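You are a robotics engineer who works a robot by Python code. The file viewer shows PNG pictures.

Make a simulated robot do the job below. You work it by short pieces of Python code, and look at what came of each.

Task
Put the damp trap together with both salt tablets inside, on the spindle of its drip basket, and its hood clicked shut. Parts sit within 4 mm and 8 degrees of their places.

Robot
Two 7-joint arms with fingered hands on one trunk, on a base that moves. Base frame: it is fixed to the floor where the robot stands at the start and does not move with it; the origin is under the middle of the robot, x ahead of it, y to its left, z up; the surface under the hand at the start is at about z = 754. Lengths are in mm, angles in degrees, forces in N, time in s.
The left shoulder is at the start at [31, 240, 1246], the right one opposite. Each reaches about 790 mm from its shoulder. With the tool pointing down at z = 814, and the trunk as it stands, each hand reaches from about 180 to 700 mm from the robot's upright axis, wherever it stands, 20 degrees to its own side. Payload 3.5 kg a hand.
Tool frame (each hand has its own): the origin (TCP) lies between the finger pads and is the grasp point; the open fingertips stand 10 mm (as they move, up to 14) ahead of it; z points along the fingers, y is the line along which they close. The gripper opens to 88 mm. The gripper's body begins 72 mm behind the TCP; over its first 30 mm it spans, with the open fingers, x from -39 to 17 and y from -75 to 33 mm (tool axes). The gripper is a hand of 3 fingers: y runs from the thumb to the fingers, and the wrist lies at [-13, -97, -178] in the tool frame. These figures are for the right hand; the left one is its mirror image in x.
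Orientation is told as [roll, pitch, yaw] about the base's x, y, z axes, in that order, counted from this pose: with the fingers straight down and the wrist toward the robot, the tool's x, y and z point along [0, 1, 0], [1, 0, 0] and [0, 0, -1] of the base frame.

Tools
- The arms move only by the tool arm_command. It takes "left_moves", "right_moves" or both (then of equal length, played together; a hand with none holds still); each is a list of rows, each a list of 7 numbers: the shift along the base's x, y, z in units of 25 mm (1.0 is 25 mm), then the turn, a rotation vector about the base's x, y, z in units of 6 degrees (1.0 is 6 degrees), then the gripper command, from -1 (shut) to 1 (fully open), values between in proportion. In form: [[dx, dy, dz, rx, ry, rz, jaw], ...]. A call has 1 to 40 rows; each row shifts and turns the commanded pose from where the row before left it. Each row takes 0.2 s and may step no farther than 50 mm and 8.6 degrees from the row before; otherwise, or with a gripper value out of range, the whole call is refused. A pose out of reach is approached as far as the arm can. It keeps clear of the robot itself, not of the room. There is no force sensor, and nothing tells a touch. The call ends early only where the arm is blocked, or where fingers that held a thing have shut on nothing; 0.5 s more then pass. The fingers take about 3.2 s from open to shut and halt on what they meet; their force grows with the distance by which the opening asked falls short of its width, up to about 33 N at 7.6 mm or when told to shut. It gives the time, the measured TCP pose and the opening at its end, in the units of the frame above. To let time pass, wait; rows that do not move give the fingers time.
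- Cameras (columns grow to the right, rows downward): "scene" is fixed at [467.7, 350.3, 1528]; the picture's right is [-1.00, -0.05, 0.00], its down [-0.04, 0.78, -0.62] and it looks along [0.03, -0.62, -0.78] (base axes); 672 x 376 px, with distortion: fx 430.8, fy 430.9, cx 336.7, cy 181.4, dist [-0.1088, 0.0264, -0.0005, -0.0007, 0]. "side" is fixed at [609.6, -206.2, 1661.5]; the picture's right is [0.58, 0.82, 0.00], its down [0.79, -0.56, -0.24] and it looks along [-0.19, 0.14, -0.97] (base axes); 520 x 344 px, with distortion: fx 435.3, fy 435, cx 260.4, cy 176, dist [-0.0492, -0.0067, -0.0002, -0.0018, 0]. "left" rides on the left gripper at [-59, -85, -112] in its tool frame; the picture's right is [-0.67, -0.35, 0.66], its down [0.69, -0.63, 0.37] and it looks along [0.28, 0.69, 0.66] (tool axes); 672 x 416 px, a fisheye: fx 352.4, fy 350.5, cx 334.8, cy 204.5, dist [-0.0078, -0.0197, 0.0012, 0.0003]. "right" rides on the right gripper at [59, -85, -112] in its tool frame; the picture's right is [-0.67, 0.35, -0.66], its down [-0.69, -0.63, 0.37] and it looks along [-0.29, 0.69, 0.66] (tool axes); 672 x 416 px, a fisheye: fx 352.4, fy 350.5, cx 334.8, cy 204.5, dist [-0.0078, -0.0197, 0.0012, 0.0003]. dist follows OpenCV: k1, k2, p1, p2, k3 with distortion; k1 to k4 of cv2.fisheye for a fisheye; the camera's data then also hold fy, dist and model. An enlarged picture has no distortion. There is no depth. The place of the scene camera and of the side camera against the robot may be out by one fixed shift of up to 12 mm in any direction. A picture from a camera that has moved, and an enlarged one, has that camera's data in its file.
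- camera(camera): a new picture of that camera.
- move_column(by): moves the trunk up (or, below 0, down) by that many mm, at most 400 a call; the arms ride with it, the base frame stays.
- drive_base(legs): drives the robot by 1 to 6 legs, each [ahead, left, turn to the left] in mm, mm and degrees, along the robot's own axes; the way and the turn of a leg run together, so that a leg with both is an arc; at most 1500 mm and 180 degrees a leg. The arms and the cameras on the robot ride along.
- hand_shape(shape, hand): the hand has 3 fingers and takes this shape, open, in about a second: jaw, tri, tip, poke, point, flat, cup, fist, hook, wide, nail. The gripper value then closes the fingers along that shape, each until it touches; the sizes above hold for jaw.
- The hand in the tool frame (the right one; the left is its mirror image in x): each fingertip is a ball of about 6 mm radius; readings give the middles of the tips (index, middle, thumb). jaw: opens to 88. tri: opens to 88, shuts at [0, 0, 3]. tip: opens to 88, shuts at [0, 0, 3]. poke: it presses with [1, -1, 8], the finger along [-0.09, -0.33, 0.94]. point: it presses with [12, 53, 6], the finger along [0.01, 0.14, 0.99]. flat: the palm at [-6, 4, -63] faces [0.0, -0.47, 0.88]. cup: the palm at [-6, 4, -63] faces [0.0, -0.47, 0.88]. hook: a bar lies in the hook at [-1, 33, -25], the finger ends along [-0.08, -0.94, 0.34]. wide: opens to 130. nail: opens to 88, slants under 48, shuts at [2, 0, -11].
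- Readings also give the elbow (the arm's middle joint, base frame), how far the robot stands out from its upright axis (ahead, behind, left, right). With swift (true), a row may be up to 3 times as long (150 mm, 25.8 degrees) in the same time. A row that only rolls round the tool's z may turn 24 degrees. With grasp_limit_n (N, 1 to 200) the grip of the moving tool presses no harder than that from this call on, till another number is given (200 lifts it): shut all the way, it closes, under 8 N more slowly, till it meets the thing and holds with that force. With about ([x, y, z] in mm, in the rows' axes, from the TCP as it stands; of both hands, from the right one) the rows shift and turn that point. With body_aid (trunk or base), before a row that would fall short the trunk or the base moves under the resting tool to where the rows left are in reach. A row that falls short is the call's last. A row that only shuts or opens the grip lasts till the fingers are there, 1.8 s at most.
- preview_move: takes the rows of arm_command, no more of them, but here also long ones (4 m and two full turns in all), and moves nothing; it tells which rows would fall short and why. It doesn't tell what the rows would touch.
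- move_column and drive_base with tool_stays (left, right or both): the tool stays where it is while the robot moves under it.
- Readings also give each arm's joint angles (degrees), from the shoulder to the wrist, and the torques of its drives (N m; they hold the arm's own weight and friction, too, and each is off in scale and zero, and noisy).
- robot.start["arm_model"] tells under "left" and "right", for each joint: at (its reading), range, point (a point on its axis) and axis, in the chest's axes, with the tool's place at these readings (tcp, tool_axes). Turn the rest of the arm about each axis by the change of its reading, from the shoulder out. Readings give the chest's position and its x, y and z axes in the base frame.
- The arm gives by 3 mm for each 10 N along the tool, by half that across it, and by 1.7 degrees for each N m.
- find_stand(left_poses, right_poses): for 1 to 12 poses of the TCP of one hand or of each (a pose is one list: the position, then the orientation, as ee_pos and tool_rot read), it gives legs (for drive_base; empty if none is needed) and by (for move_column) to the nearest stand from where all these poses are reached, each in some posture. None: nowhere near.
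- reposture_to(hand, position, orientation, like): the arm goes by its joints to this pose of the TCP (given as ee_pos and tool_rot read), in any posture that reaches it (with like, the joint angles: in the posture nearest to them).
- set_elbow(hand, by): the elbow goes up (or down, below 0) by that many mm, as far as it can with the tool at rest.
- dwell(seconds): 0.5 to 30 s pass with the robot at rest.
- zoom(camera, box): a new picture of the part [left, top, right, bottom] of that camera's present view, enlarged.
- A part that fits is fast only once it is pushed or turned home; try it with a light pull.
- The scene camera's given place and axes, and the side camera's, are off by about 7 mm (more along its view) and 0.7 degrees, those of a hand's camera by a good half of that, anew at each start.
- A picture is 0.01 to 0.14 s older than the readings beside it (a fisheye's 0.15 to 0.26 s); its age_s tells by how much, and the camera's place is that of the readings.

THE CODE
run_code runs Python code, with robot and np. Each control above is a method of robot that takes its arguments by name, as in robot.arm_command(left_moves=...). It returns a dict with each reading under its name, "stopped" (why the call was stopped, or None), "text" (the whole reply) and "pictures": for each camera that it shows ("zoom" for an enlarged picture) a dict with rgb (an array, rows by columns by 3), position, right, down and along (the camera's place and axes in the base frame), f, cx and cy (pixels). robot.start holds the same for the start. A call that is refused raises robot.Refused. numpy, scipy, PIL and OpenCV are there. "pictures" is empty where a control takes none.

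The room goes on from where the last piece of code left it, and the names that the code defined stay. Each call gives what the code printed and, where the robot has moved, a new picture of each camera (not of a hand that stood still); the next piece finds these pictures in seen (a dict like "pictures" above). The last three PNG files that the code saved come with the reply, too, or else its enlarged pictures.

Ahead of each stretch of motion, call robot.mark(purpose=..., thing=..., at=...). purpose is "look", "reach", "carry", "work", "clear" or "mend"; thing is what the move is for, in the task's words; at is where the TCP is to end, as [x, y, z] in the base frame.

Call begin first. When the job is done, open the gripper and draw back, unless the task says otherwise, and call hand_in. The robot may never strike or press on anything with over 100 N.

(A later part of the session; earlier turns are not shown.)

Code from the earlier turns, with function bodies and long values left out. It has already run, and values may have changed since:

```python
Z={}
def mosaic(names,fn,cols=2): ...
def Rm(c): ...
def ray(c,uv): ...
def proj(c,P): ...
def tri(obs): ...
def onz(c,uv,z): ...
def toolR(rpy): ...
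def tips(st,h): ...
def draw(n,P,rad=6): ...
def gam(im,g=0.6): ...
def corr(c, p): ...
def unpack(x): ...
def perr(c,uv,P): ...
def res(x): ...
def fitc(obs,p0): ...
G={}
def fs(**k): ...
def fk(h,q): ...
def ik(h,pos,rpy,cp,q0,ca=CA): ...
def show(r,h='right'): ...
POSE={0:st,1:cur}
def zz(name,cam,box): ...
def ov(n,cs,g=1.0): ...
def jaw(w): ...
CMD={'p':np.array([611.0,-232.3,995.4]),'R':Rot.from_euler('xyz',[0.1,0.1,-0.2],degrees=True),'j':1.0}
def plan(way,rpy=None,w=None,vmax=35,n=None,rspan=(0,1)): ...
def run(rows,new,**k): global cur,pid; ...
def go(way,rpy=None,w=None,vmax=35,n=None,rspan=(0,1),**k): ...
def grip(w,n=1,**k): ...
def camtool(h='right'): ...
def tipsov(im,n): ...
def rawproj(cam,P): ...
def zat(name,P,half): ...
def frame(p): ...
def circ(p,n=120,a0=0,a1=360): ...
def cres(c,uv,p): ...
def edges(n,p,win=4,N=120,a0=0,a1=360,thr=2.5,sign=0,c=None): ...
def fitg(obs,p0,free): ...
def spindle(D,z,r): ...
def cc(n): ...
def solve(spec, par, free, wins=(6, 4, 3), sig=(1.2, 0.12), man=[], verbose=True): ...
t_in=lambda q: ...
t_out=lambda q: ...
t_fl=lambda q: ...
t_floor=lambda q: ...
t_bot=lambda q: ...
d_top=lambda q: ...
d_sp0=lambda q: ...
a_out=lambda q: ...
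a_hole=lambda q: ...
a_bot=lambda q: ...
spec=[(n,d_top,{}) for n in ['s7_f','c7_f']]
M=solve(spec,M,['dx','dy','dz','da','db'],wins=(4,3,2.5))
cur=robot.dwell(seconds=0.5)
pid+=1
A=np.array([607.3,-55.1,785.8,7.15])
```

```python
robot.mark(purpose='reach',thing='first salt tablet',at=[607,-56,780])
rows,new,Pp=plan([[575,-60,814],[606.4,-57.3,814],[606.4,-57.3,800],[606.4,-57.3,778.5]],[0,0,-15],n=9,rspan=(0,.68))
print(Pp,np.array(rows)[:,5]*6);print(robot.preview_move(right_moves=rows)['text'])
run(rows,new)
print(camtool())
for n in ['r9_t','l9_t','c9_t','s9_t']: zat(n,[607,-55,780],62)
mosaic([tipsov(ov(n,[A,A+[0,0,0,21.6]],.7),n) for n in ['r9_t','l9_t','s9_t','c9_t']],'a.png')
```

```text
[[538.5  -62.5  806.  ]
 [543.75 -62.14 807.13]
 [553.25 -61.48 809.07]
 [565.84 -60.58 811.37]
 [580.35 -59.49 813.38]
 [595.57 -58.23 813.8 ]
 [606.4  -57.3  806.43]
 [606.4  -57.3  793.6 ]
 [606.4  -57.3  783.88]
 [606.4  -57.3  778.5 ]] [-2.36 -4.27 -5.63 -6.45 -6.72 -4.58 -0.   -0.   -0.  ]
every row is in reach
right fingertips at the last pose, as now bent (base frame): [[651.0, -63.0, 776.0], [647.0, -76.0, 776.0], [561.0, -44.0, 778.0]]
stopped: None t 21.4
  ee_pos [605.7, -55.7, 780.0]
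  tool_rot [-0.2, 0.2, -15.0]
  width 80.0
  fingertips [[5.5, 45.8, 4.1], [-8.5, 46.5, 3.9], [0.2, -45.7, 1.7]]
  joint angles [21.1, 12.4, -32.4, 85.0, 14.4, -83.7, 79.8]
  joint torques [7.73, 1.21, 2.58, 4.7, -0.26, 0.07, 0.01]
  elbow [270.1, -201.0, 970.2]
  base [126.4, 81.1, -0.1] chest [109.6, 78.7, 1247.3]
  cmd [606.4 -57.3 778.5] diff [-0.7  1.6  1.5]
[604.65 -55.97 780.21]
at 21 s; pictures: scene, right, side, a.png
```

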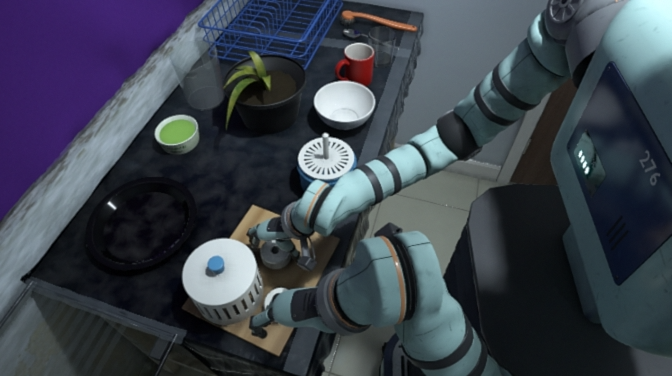

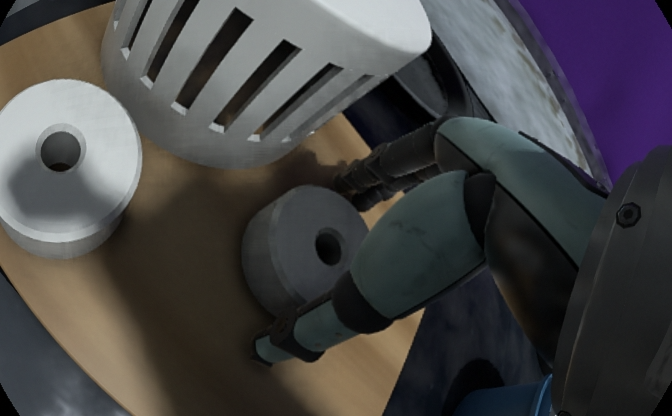

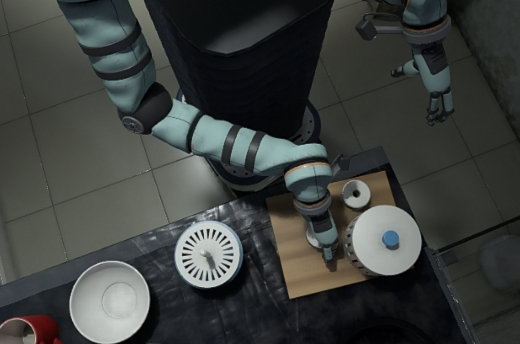

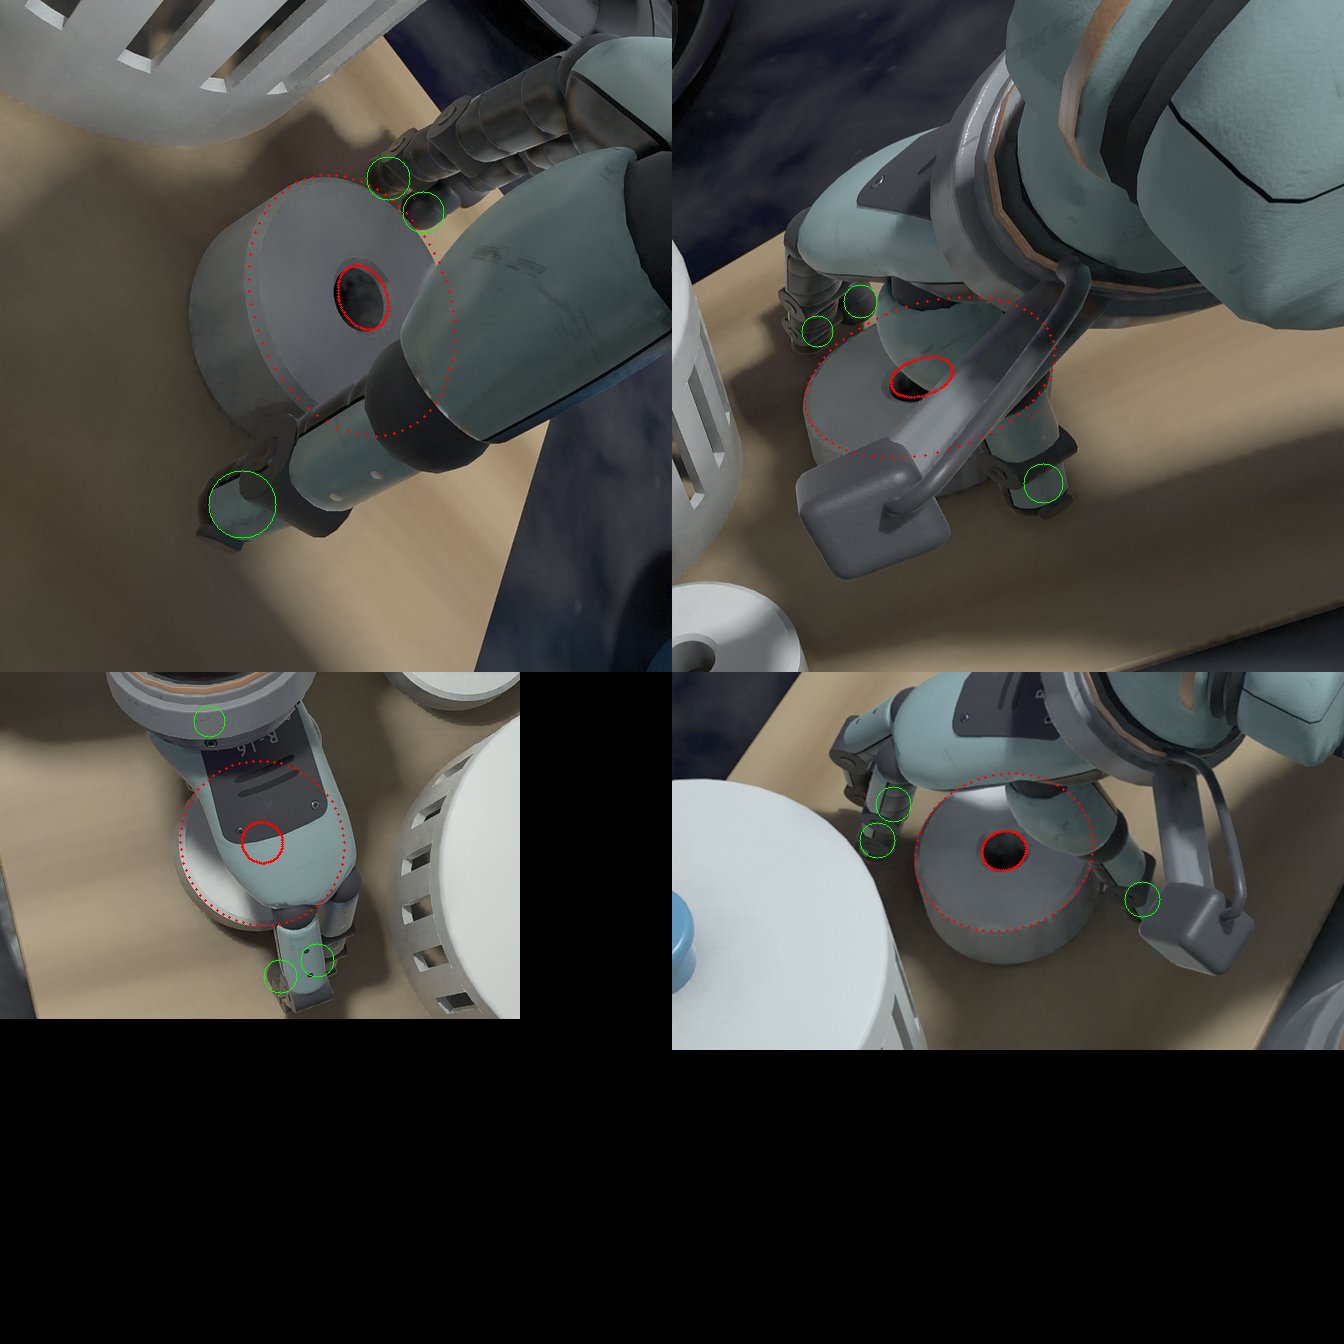

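```python
grip(0,grasp_limit_n=14)
print(camtool())
for n in ['r10_t','l10_t','c10_t','s10_t']: zat(n,[607,-55,780],50)
mosaic([tipsov(ov(n,[A,A+[0,0,0,21.6]],.7),n) for n in ['r10_t','l10_t','s10_t','c10_t']],'a.png')
zat('c10_f',[519,-258,835],70);zat('s10_f',[519,-258,832],72);zat('c10_sp',[519,-259,880],30);zat('s10_sp',[519,-259,880],30)
mosaic([gam(Z[n]['rgb'],1.3) for n in ['c10_f','s10_f','c10_sp','s10_sp']],'b.png')
```

```text
stopped: None t 23.5
  ee_pos [605.4, -55.5, 780.2]
  tool_rot [-0.2, 0.2, -14.9]
  width 53.1
  fingertips [[4.8, 31.8, 4.3], [-8.7, 31.7, 3.0], [0.2, -31.8, 2.9]]
  joint angles [21.1, 12.4, -32.4, 85.1, 14.4, -83.6, 79.8]
  joint torques [8.24, 1.14, 2.7, 4.52, -0.36, 0.11, 0.04]
  elbow [270.1, -201.0, 970.2]
  base [126.4, 81.0, -0.1] chest [109.4, 78.6, 1247.3]
  cmd [606.4 -57.3 778.5] diff [-1.   1.8  1.7]
[604.49 -55.85 780.41]
at 24 s; pictures: scene, right, side, a.png, b.png
```

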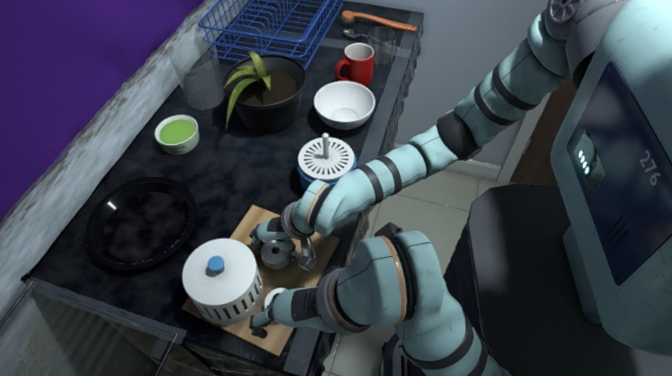

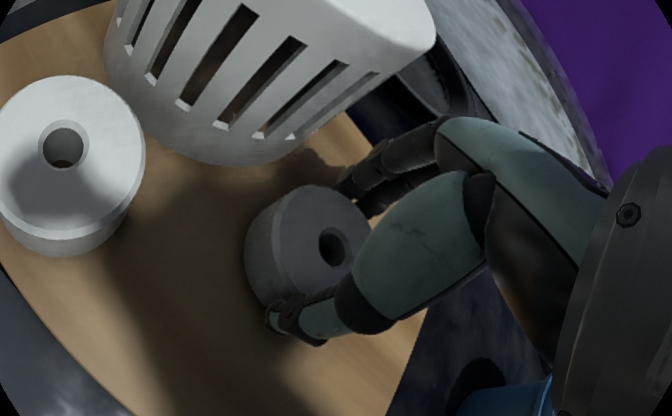

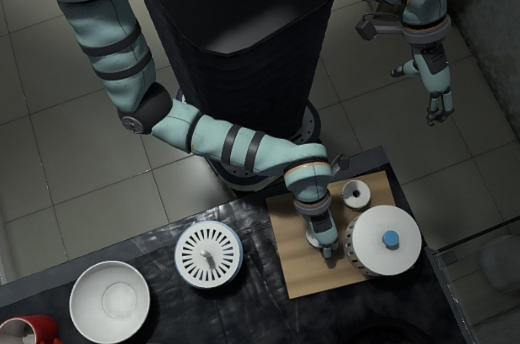

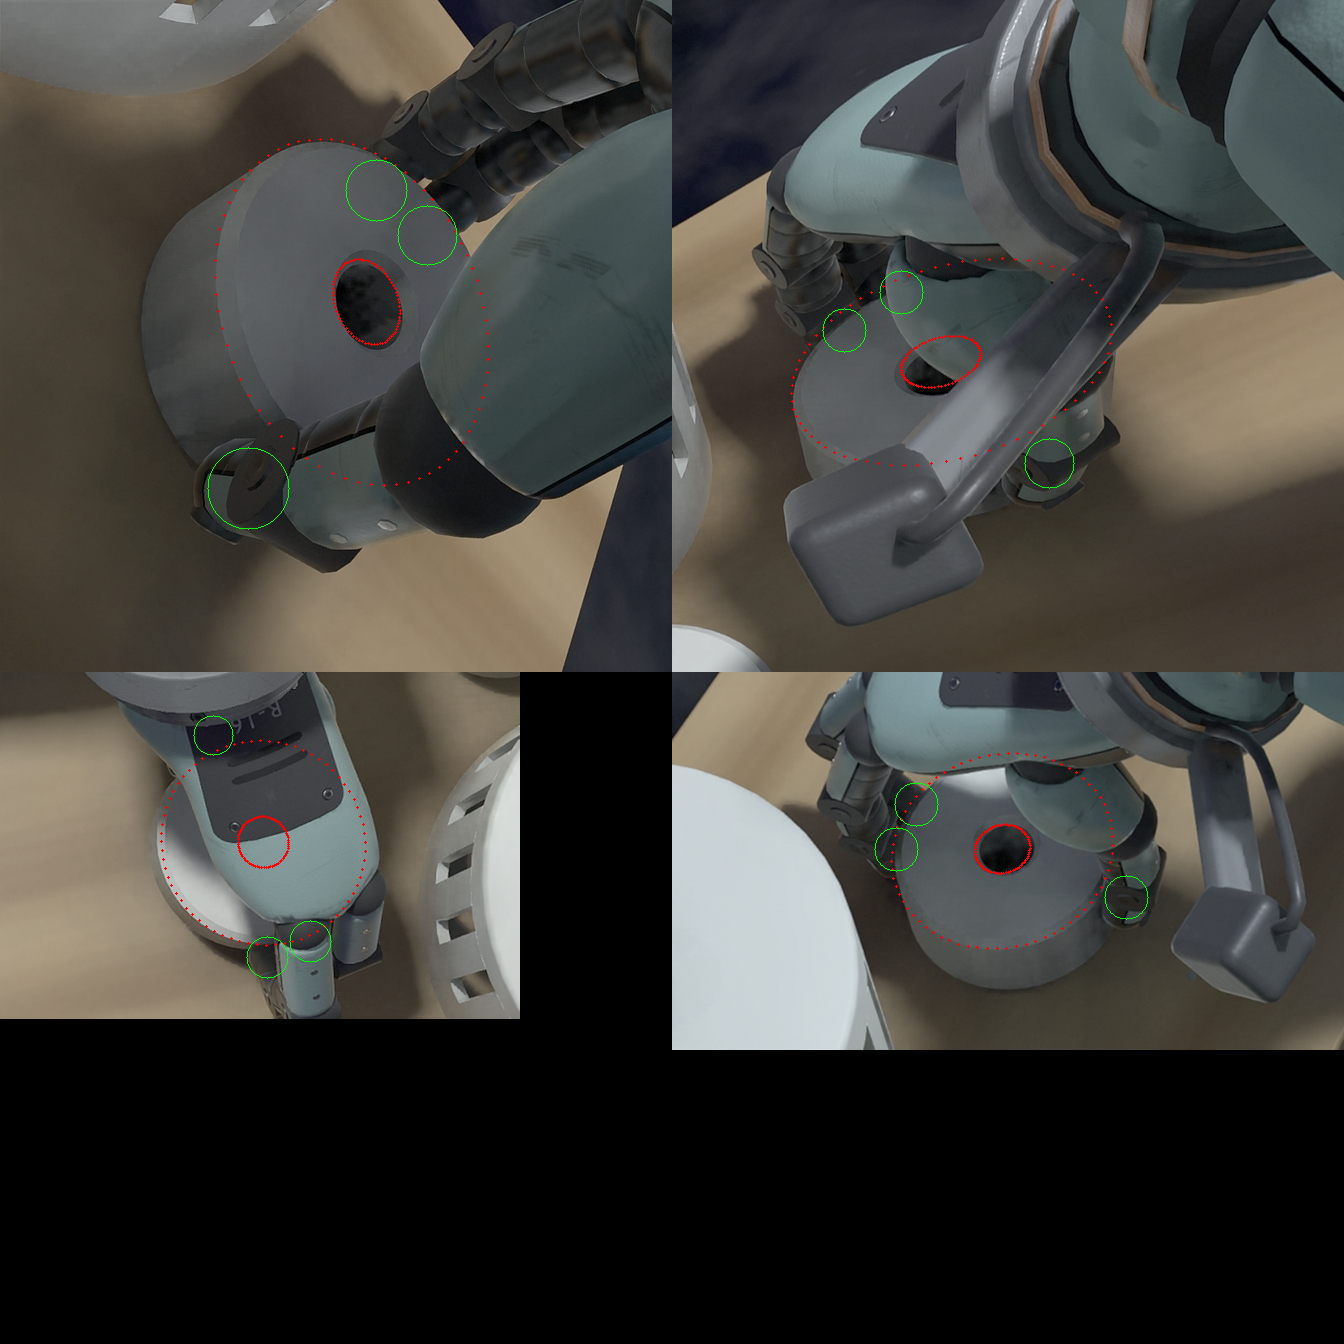

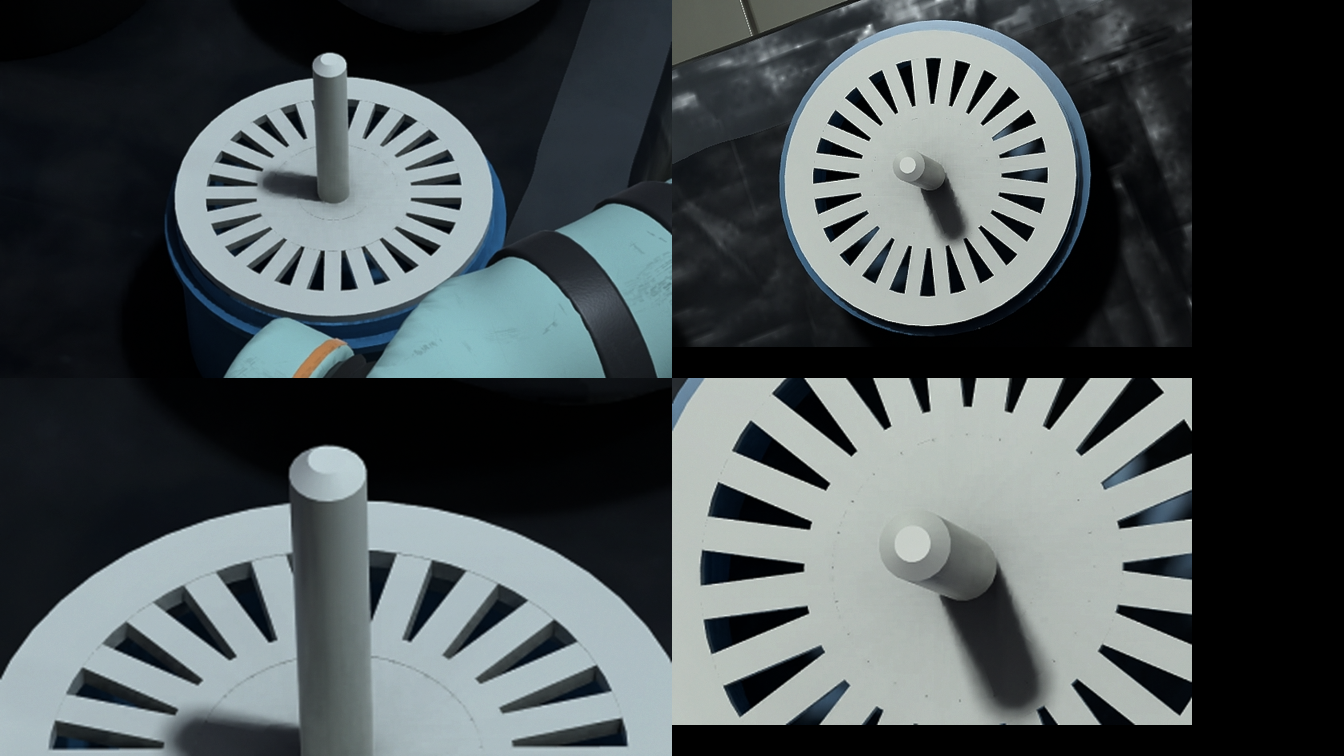

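```python
SP,e=tri([(cc('c10_sp'),(327,82)),(cc('s10_sp'),(239.5,165.5))]);print(SP,e)
print(tri([(cc('c10_f'),(333,191)),(cc('s10_sp'),(291,189))]))
tgt=np.array([SP[0]-0.6,SP[1]-2.0,924])
robot.mark(purpose='carry',thing='first salt tablet',at=[float(SP[0]),float(SP[1]),850])
rows,new,Pp=plan([[606.4,-57.3,850],[590,-100,950],[tgt[0],tgt[1],955],tgt])
print(Pp);print(robot.preview_move(right_moves=rows)['text'])
run(rows,new)
print(camtool())
for n in ['r11_t','c11_t','s11_t']: zat(n,[519,-259,912],48)
zz('r11_all','right',[90,160,390,416])
M.update(ax=SP[0],ay=SP[1],az=932.5,aa=0,ab=0,dx=SP[0],dy=SP[1],dz=832,da=0,db=0)
mosaic([ov(n,[f(M) for f in (a_out,a_hole,a_bot,d_top,d_sp0)]+[np.r_[SP,3]],.7) for n in ['r11_t','r11_all','s11_t','c11_t']],'a.png')
```

```text
[ 519.4 -259.6  902.4] [np.float64(0.5), np.float64(0.5)]
(array([ 519.6, -259.6,  832.1]), [np.float64(0.5), np.float64(0.5)])
[[ 606.4   -57.3   778.5 ]
 [ 606.36  -57.39  787.81]
 [ 606.14  -57.98  803.26]
 [ 605.49  -59.68  823.86]
 [ 604.08  -63.34  848.48]
 [ 601.54  -69.94  875.81]
 [ 597.45  -80.59  904.19]
 [ 589.57  -99.77  928.28]
 [ 578.26 -126.23  943.11]
 [ 565.81 -154.82  950.24]
 [ 553.54 -182.76  952.56]
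 [ 542.15 -208.6   952.24]
 [ 532.17 -231.26  949.41]
 [ 524.25 -249.22  943.14]
 [ 519.69 -259.59  932.95]
 [ 518.8  -261.6   924.  ]]
every row is in reach
right fingertips at the last pose, as now bent (base frame): [[550.0, -264.0, 922.0], [546.0, -277.0, 923.0], [487.0, -252.0, 923.0]]
stopped: None t 26.9
  ee_pos [517.8, -261.9, 927.0]
  tool_rot [-0.1, 0.2, -14.9]
  width 52.5
  fingertips [[4.9, 30.6, 3.7], [-8.8, 31.2, 4.3], [0.2, -31.8, 2.9]]
  joint angles [1.1, 27.8, 3.1, 125.9, 48.9, -107.0, 60.3]
  joint torques [4.1, 5.19, 3.19, 3.82, -0.27, 0.31, 0.02]
  elbow [169.6, -306.2, 978.5]
  base [126.4, 81.0, -0.1] chest [108.5, 77.9, 1246.5]
  cmd [ 518.8 -261.6  924. ] diff [-1.  -0.3  3. ]
[ 515.84 -263.06  926.01]
at 27 s; pictures: scene, right, side, a.png
```

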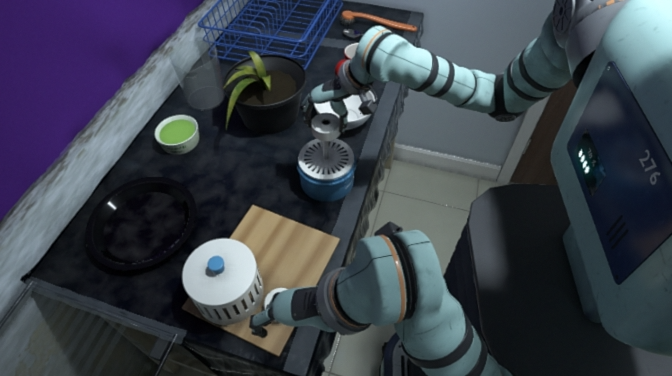

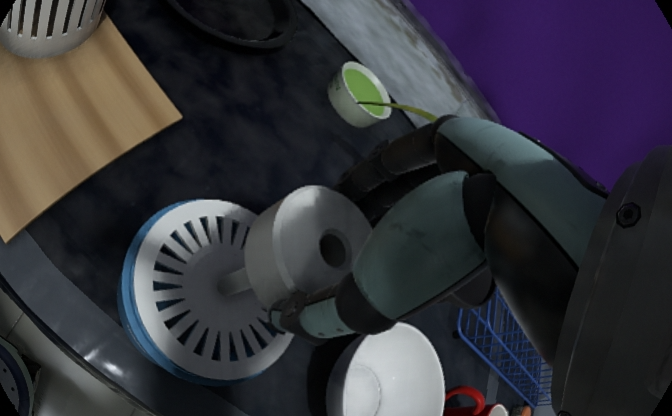

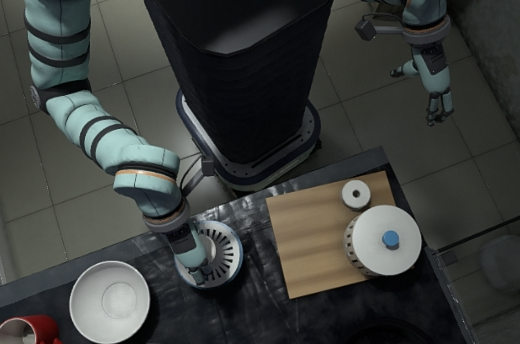

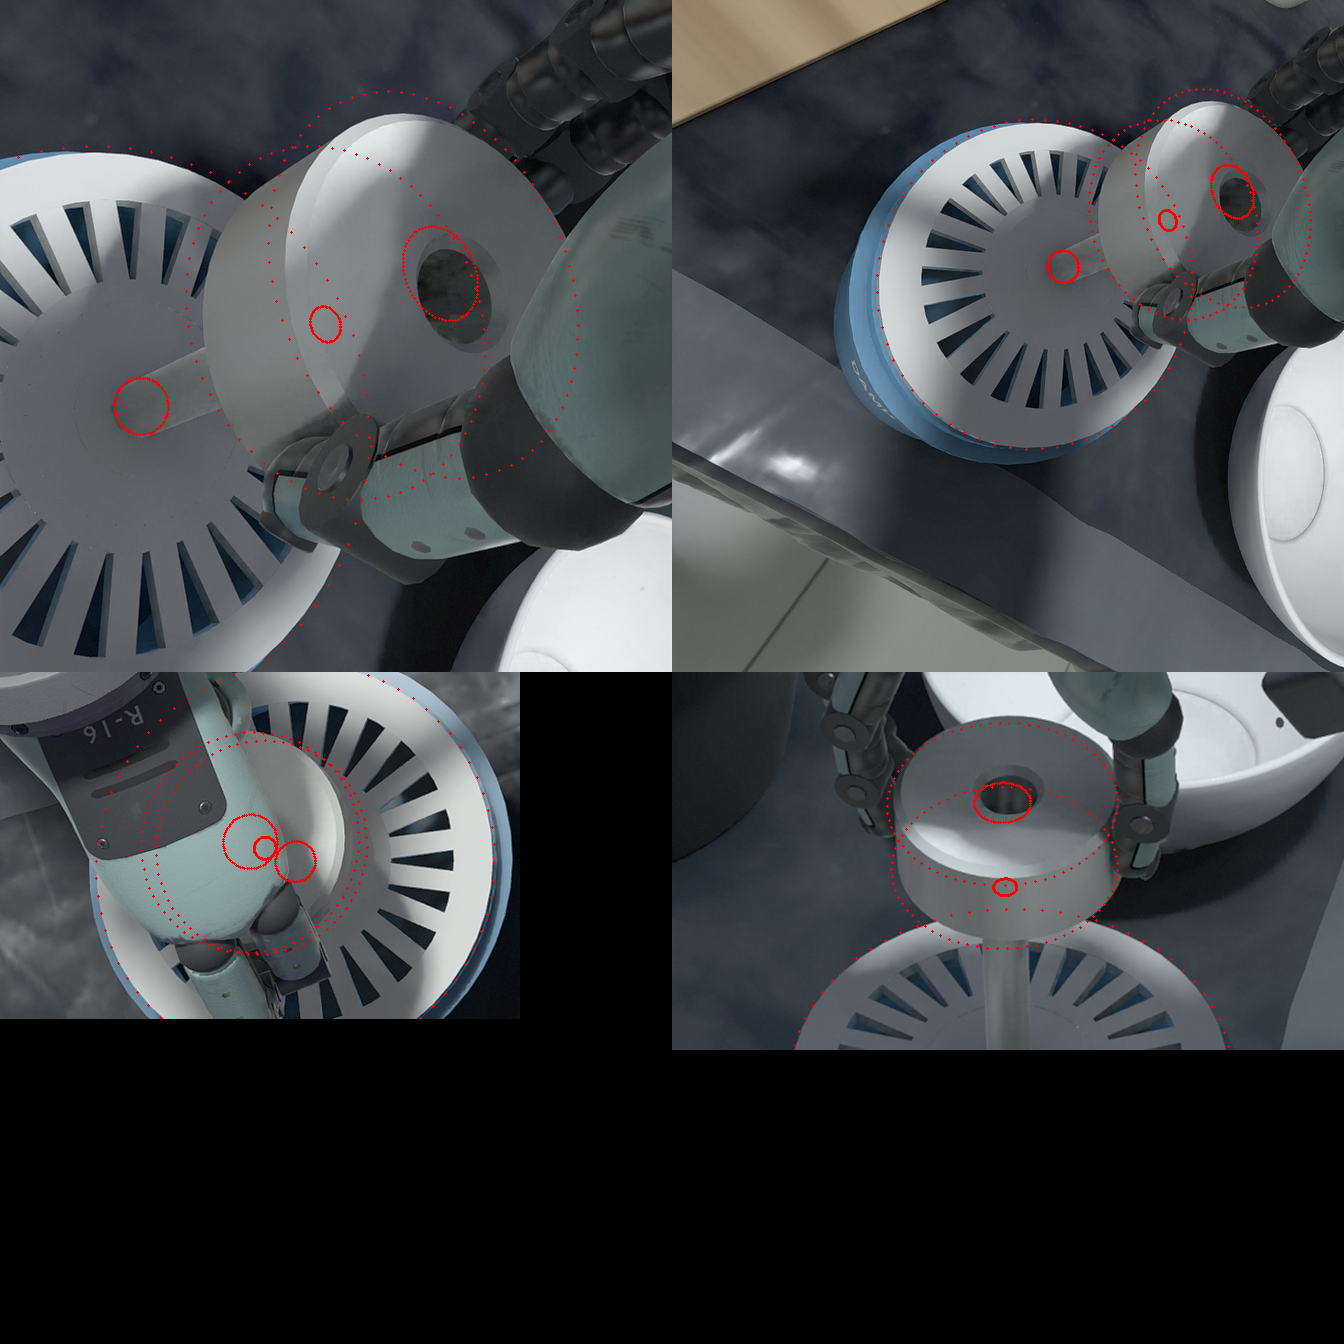

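```python
man=[('r11_t',a_hole,[(417,290),(447,248),(492,305),(463,343)]),('r11_t',a_out,[(286,255),(408,114),(520,175),(320,375)]),('r11_t',a_bot,[(203,320),(235,420),(225,225)]),
('c11_t',a_out,[(222,125),(333,44),(333,207),(443,125)]),('c11_t',a_bot,[(335,269),(260,245),(420,238)]),('s11_t',a_out,[(345,160),(310,84),(325,225)]),
('r11_all',d_top,[(208,290),(370,123),(360,449),(480,385),(255,185),(255,402)])]
M=solve([],M,['ax','ay','az'],wins=(0,),man=man)
def tabspec(r,ra,c,s,yaw):
    return [(r,a_hole,dict(N=50)),(r,a_out,dict(a0=yaw-25,a1=yaw+160,N=70)),(r,a_bot,dict(a0=yaw+75,a1=yaw+160,N=40)),(c,a_out,dict(N=90)),(c,a_hole,dict(N=30)),(c,a_bot,dict(a0=10,a1=160,N=40)),(s,a_out,dict(a0=yaw+30,a1=yaw+150,N=40)),(ra,d_top,dict(a0=yaw+25,a1=yaw+275,N=90))]
M=solve(tabspec('r11_t','r11_all','c11_t','s11_t',-15),M,['ax','ay','az','aa','ab','ar','hr'],wins=(4,3,2.5))
mosaic([ov(n,[f(M) for f in (a_out,a_hole,a_bot,d_top,d_sp0)]+[np.r_[SP,3]],.7) for n in ['r11_t','r11_all','s11_t','c11_t']],'a.png')
```

```text
{'ax': 517.86, 'ay': -262.09, 'az': 932.99}
{('r', 12): array([-0.29, -0.89, -2.38,  0.09,  0.09,  0.02])}
[('r11_t', 4, 0.18), ('r11_t', 4, 0.11), ('r11_t', 3, 0.29), ('c11_t', 4, 0.42), ('c11_t', 3, 0.25), ('s11_t', 3, 0.57), ('r11_all', 6, 0.25)]
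{'ax': 517.94, 'ay': -262.43, 'az': 932.45, 'aa': -0.02, 'ab': -0.25, 'ar': 28.89, 'hr': 7.1}
{('r', 12): array([-0.23, -0.52, -0.76,  0.11,  0.02,  0.07])}
[('r11_t', 50, 0.05), ('r11_t', 70, 0.04), ('r11_t', 37, 0.05), ('c11_t', 75, 0.06), ('c11_t', 30, 0.06), ('c11_t', 37, 0.19), ('s11_t', 27, 0.42), ('r11_all', 71, 0.14)]
at 27 s; pictures: a.png
```

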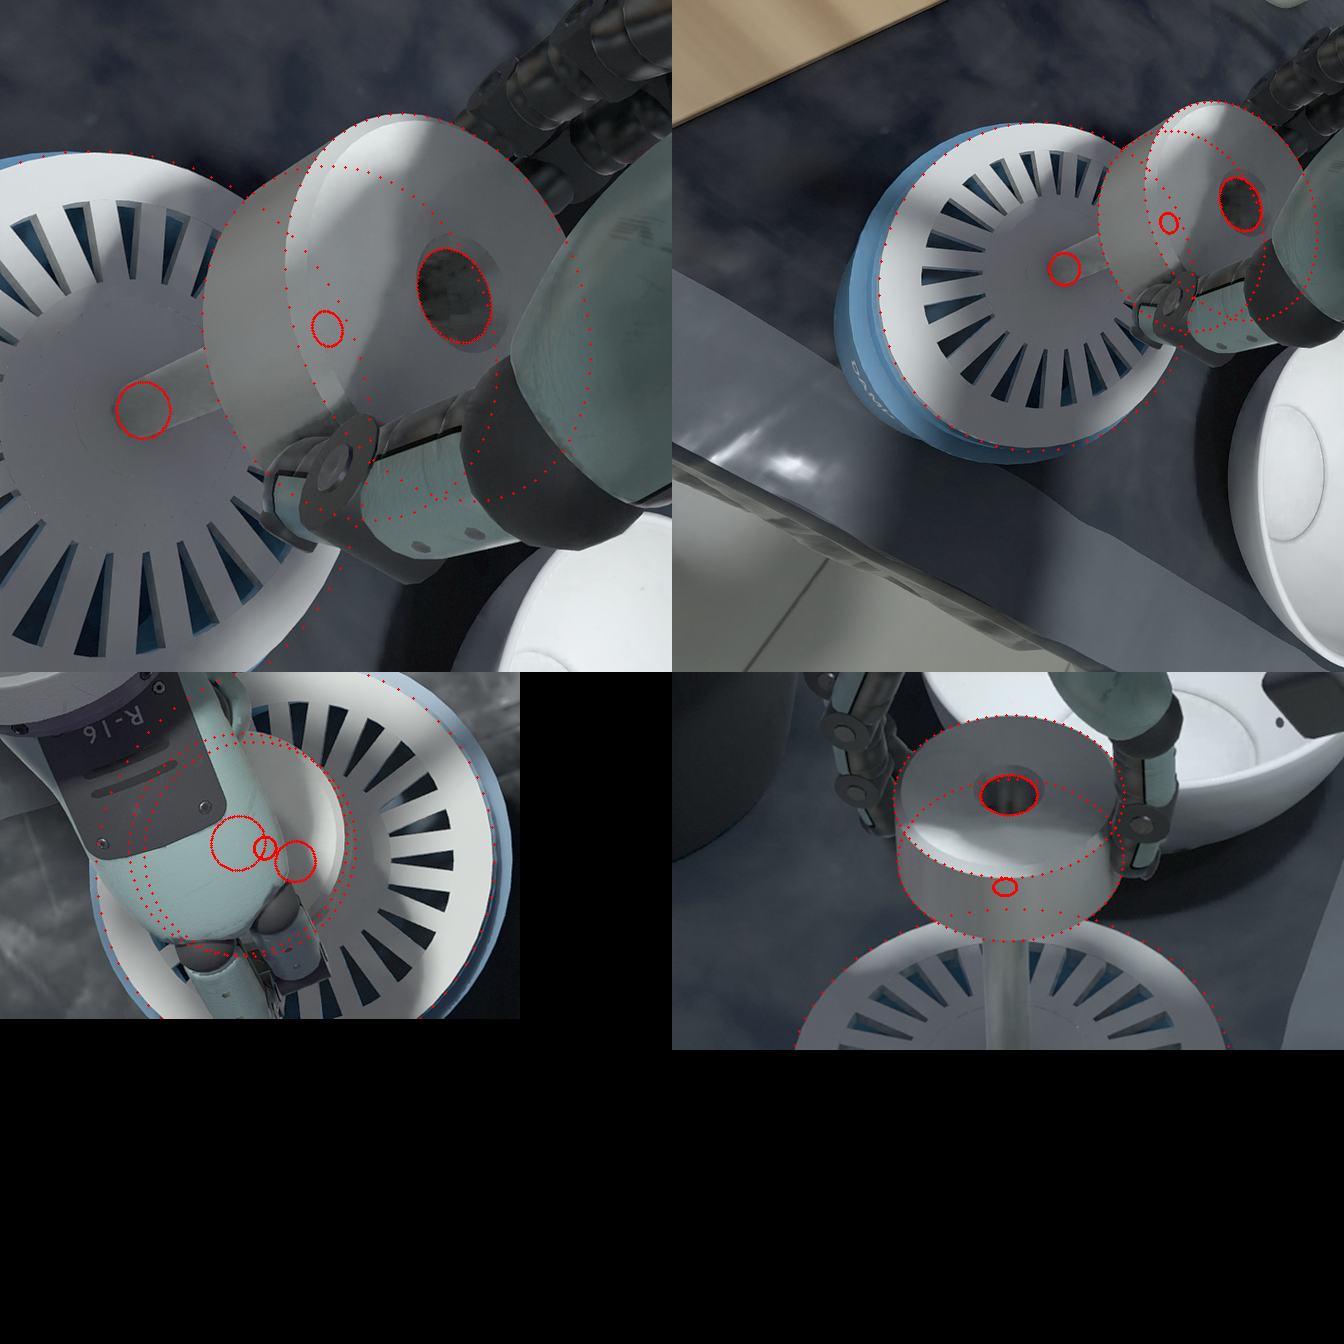

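```python
def steps(ds,w=None,**k):
    j=CMD['j'] if w is None else jaw(w)
    run([[float(d[0])/25,float(d[1])/25,float(d[2])/25,0,0,0,j] for d in ds],dict(p=CMD['p']+np.sum(ds,0),j=j),**k)
steps([[1.2,2.3,-1.5],[.3,.6,-3],[0,0,-4],[0,0,-5],[0,0,-5.5]])
for n in ['r12_t','c12_t','s12_t']: zat(n,[519,-259,893],48)
zz('r12_all','right',[90,160,390,416])
M.update(ax=SP[0],ay=SP[1],az=913.4)
M=solve(tabspec('r12_t','r12_all','c12_t','s12_t',-15),M,['ax','ay','az','aa','ab'],wins=(7,4,3,2.5))
mosaic([ov(n,[f(M) for f in (a_out,a_hole,a_bot,d_top,d_sp0)]+[np.r_[SP,3]],.7) for n in ['r12_t','r12_all','s12_t','c12_t']],'a.png')
```

```text
stopped: None t 28.4
  ee_pos [519.7, -257.5, 907.6]
  tool_rot [-0.1, 0.2, -14.9]
  width 52.5
  fingertips [[4.9, 30.6, 3.7], [-8.8, 31.2, 4.3], [0.2, -31.8, 2.9]]
  joint angles [0.2, 27.3, 1.0, 123.5, 44.9, -102.0, 58.6]
  joint torques [4.05, 5.08, 3.36, 4.06, -0.24, 0.32, 0.03]
  elbow [162.1, -303.7, 977.3]
  base [126.4, 81.0, -0.1] chest [108.5, 77.9, 1246.5]
  cmd [ 520.3 -258.7  905. ] diff [-0.6  1.2  2.6]
{'ax': 520.44, 'ay': -258.59, 'az': 913.32, 'aa': -0.27, 'ab': -0.08}
{('r', 13): array([-1.04, -0.47, -2.75, -0.13, -0.06, -0.38])}
[('r12_t', 49, 0.04), ('r12_t', 69, 0.08), ('r12_t', 38, 0.04), ('c12_t', 70, 0.07), ('c12_t', 30, 0.06), ('c12_t', 31, 0.13), ('s12_t', 31, 0.37), ('r12_all', 88, 0.09)]
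at 28 s; pictures: scene, right, side, a.png
```

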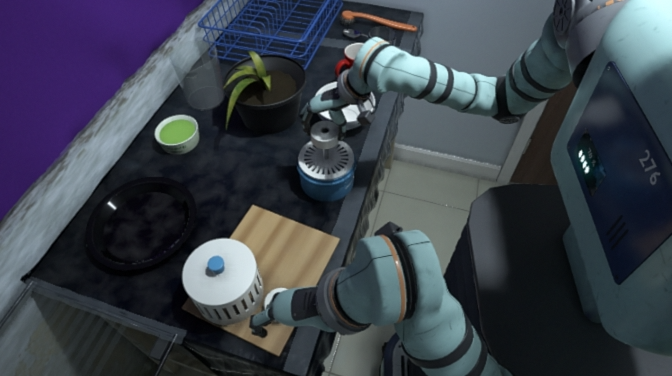

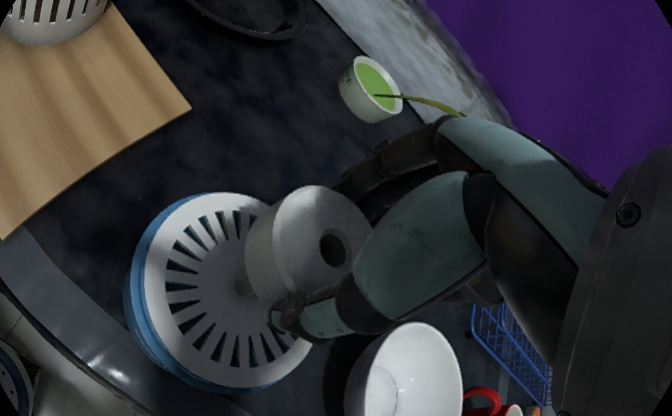

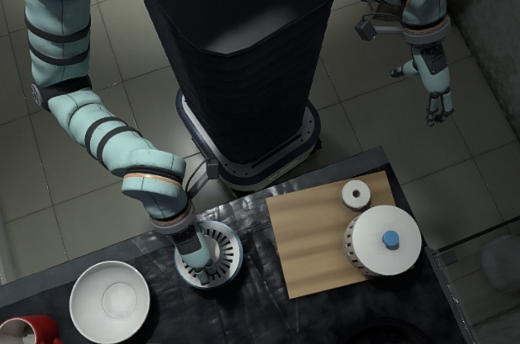

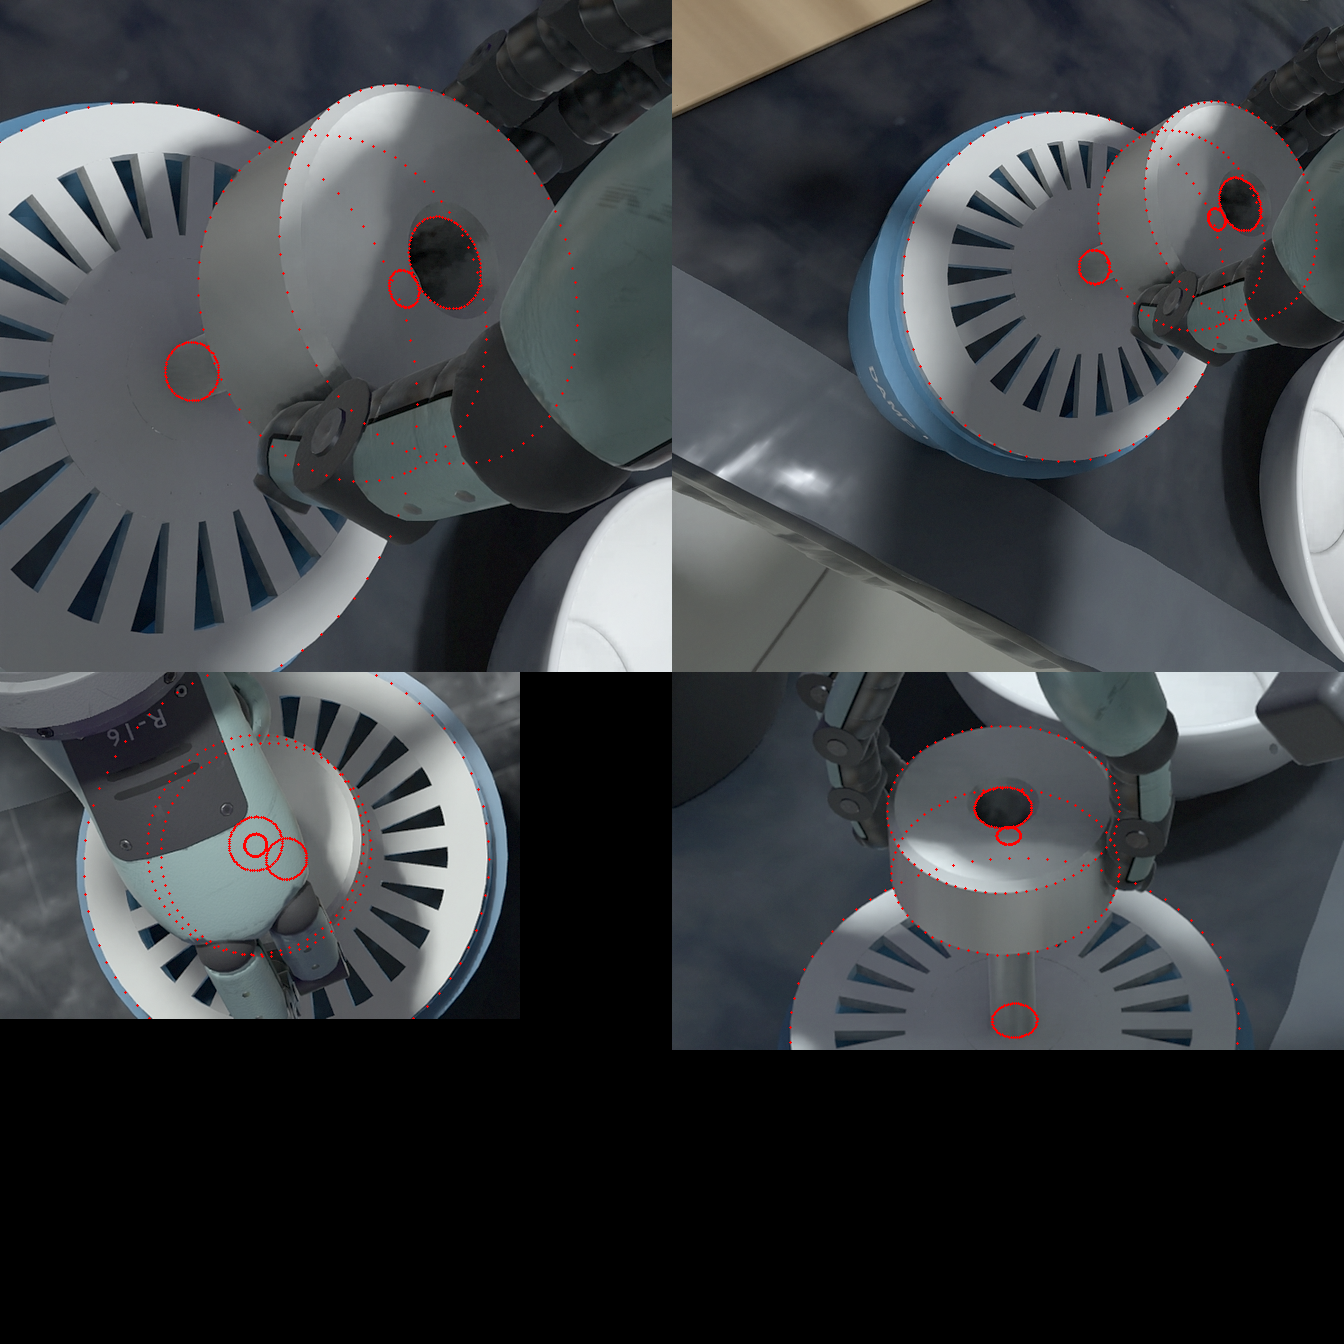

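```python
steps([[-.6,-.5,-7],[0,0,-11],[0,0,-13],[0,0,-12],[0,0,-9],[0,0,-5.3]])
for n in ['r13_t','c13_t','s13_t']: zat(n,[519,-259,855],52)
zz('r13_all','right',[90,120,420,416])
M.update(ax=SP[0],ay=SP[1],az=856)
M=solve(tabspec('r13_t','r13_all','c13_t','s13_t',-15),M,['ax','ay','az','aa','ab'],wins=(7,4,3,2.5))
mosaic([ov(n,[f(M) for f in (a_out,a_hole,a_bot,d_top,d_sp0)]+[np.r_[SP,3]],.7) for n in ['r13_t','r13_all','s13_t','c13_t']],'a.png')
```

```text
stopped: None t 29.8
  ee_pos [519.5, -257.0, 849.3]
  tool_rot [-0.1, 0.1, -14.9]
  width 52.4
  fingertips [[4.9, 30.6, 3.7], [-8.8, 31.2, 4.3], [0.2, -31.8, 2.9]]
  joint angles [-3.0, 26.7, -3.1, 116.0, 35.5, -87.3, 54.0]
  joint torques [2.6, 4.34, 2.99, 3.67, 0.01, 0.03, 0.05]
  elbow [142.2, -296.8, 975.6]
  base [126.4, 81.0, -0.1] chest [108.3, 78.1, 1246.5]
  cmd [ 519.7 -259.2  847.7] diff [-0.2  2.2  1.6]
{'ax': 519.69, 'ay': -258.23, 'az': 856.06, 'aa': -0.1, 'ab': -0.08}
{('r', 14): array([ 0.07, -0.55, -0.97,  0.03, -0.03,  0.03])}
[('r13_t', 29, 0.08), ('r13_t', 60, 0.05), ('r13_t', 39, 0.08), ('c13_t', 61, 0.08), ('c13_t', 19, 0.14), ('c13_t', 37, 0.07), ('s13_t', 37, 0.45), ('r13_all', 23, 0.38)]
at 30 s; pictures: scene, right, side, a.png
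```

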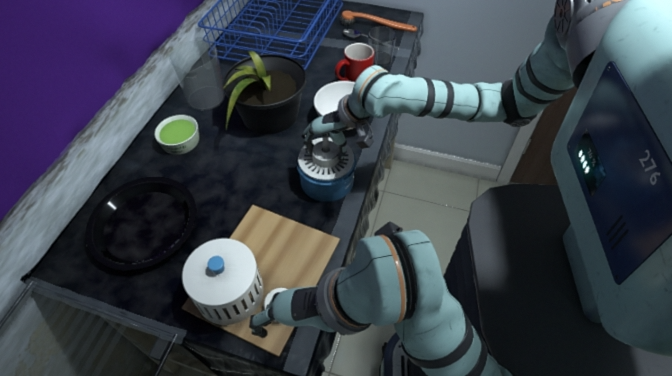

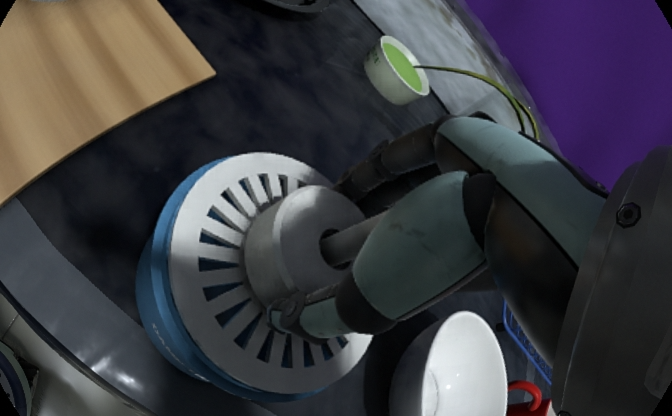

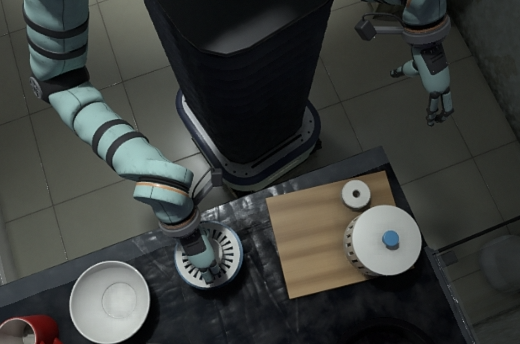

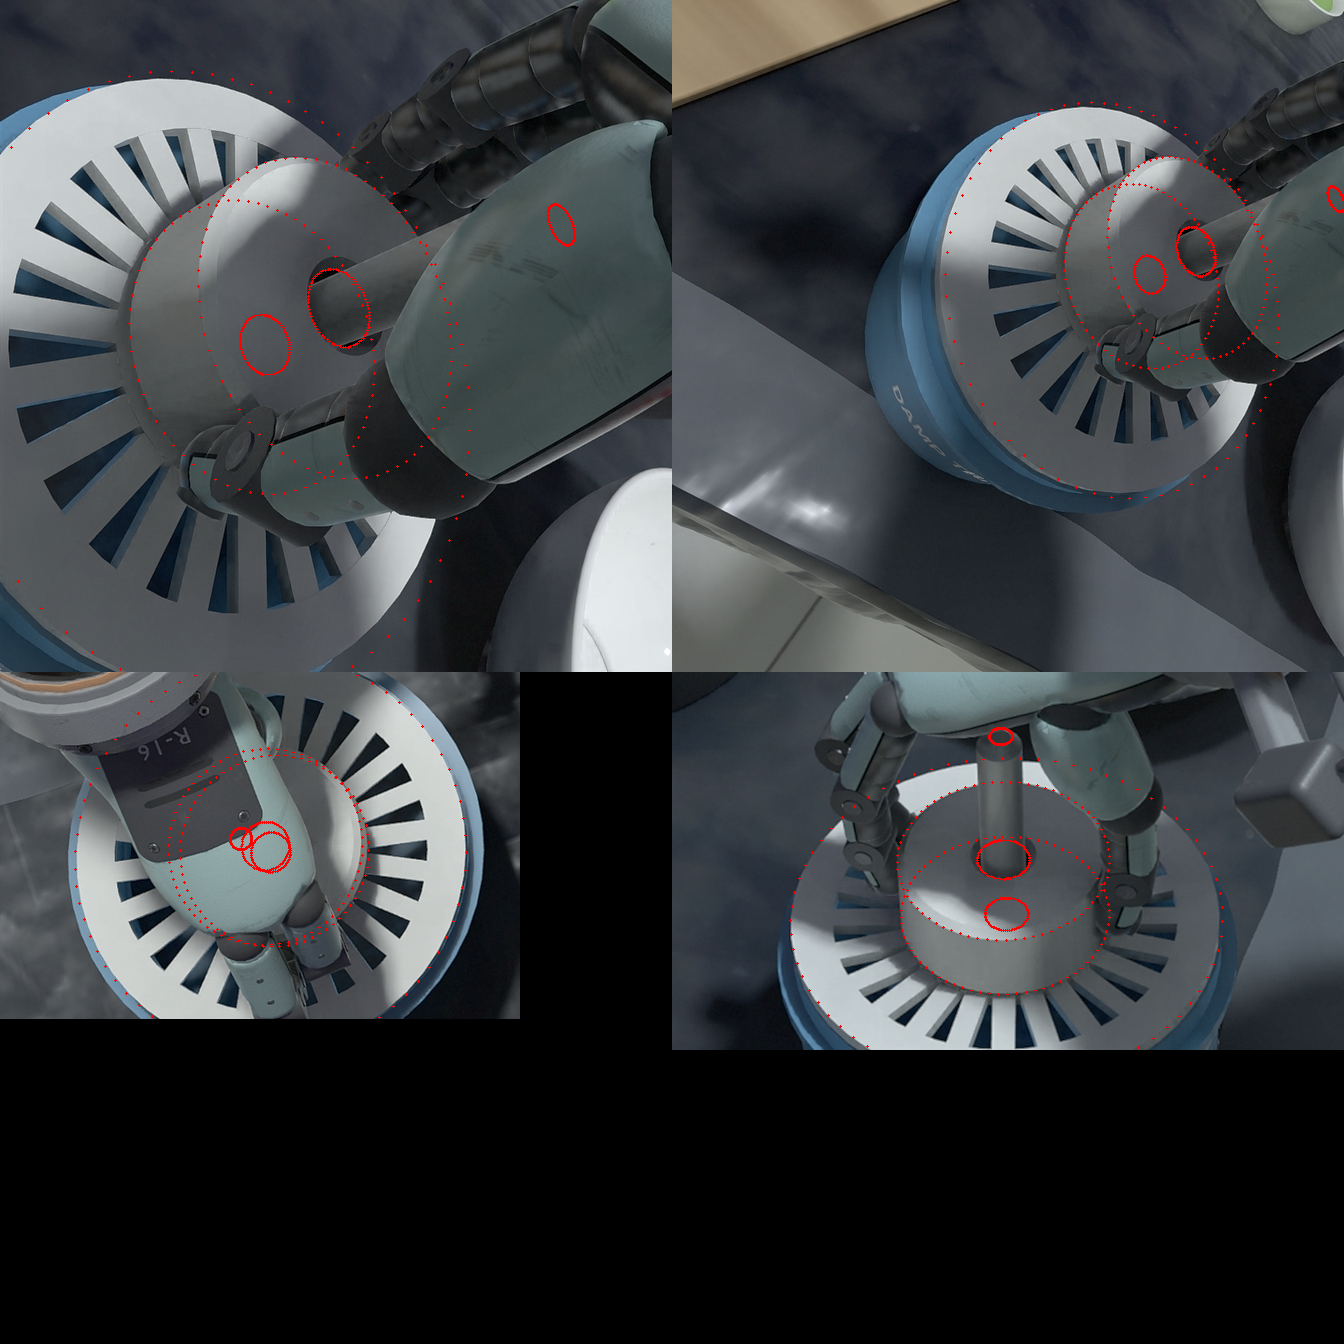

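```python
robot.mark(purpose='clear',thing='first salt tablet',at=[520,-258,930])
grip(78)
robot.mark(purpose='reach',thing='second salt tablet',at=[584,50,780])
rows,new,Pp=plan([[519.7,-259.2,895],[519.7,-259.2,945],[535,-175,945],[584.5,48.4,925],[584.5,48.4,865],[584.5,48.4,806]],[0,0,55],vmax=38,rspan=(0.03,.88))
print(Pp);print(robot.preview_move(right_moves=rows)['text'])
run(rows,new)
print(camtool())
for n in ['r14_t','l14_t','s14_t']: zat(n,[584,51,790],62)
zat('c14_f',[519,-258,845],70);zat('s14_f',[519,-258,832],72);zat('c14_sp',[519,-259,880],30);zat('s14_sp',[519,-259,880],30)
mosaic([tipsov(ov(n,[G['tabB'],G['tabB_hole']],.7),n) for n in ['r14_t','l14_t','s14_t']],'a.png')
mosaic([gam(Z[n]['rgb'],1.2) for n in ['c14_f','s14_f','c14_sp','s14_sp']],'b.png')
```

```text
stopped: None t 31.0
  ee_pos [519.5, -257.6, 849.3]
  tool_rot [-0.1, 0.2, -14.9]
  width 78.7
  fingertips [[5.0, 44.2, 3.7], [-8.4, 43.7, 3.8], [-1.0, -45.4, 3.0]]
  joint angles [-3.1, 26.7, -3.2, 115.9, 35.4, -87.3, 54.0]
  joint torques [3.96, 5.01, 3.22, 4.29, -0.17, 0.24, 0.04]
  elbow [142.2, -296.8, 975.6]
  base [126.4, 81.0, -0.1] chest [108.4, 78.1, 1246.5]
  cmd [ 519.7 -259.2  847.7] diff [-0.2  1.6  1.6]
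[[ 519.7  -259.2   847.7 ]
 [ 519.7  -259.2   857.33]
 [ 519.7  -259.2   872.56]
 [ 519.7  -259.2   892.74]
 [ 519.7  -259.2   917.19]
 [ 522.02 -246.45  939.94]
 [ 527.45 -216.55  945.  ]
 [ 533.83 -183.83  944.02]
 [ 540.96 -149.62  941.97]
 [ 548.5  -114.53  939.35]
 [ 556.24  -79.16  936.4 ]
 [ 563.99  -44.18  933.05]
 [ 571.48  -10.37  928.  ]
 [ 578.46   21.15  919.75]
 [ 584.     46.13  903.14]
 [ 584.5    48.4   875.49]
 [ 584.5    48.4   851.04]
 [ 584.5    48.4   830.86]
 [ 584.5    48.4   815.63]
 [ 584.5    48.4   806.  ]]
every row is in reach
right fingertips at the last pose, as now bent (base frame): [[604.0, 89.0, 805.0], [616.0, 81.0, 804.0], [558.0, 13.0, 805.0]]
stopped: None t 35.1
  ee_pos [584.8, 49.9, 806.4]
  tool_rot [-0.1, 0.0, 54.9]
  width 78.4
  fingertips [[4.5, 43.9, 4.4], [-9.0, 46.5, 4.6], [-0.4, -45.2, 3.2]]
  joint angles [28.3, 14.4, -34.5, 82.8, 56.2, -69.5, 0.7]
  joint torques [8.89, 0.71, 3.31, 4.61, 0.0, 0.3, 0.08]
  elbow [306.3, -205.9, 989.9]
  base [126.4, 81.0, -0.1] chest [110.5, 77.1, 1247.5]
  cmd [584.5  48.4 806. ] diff [0.3 1.5 0.4]
[584.01  48.81 807.  ]
at 35 s; pictures: scene, right, side, a.png, b.png
```

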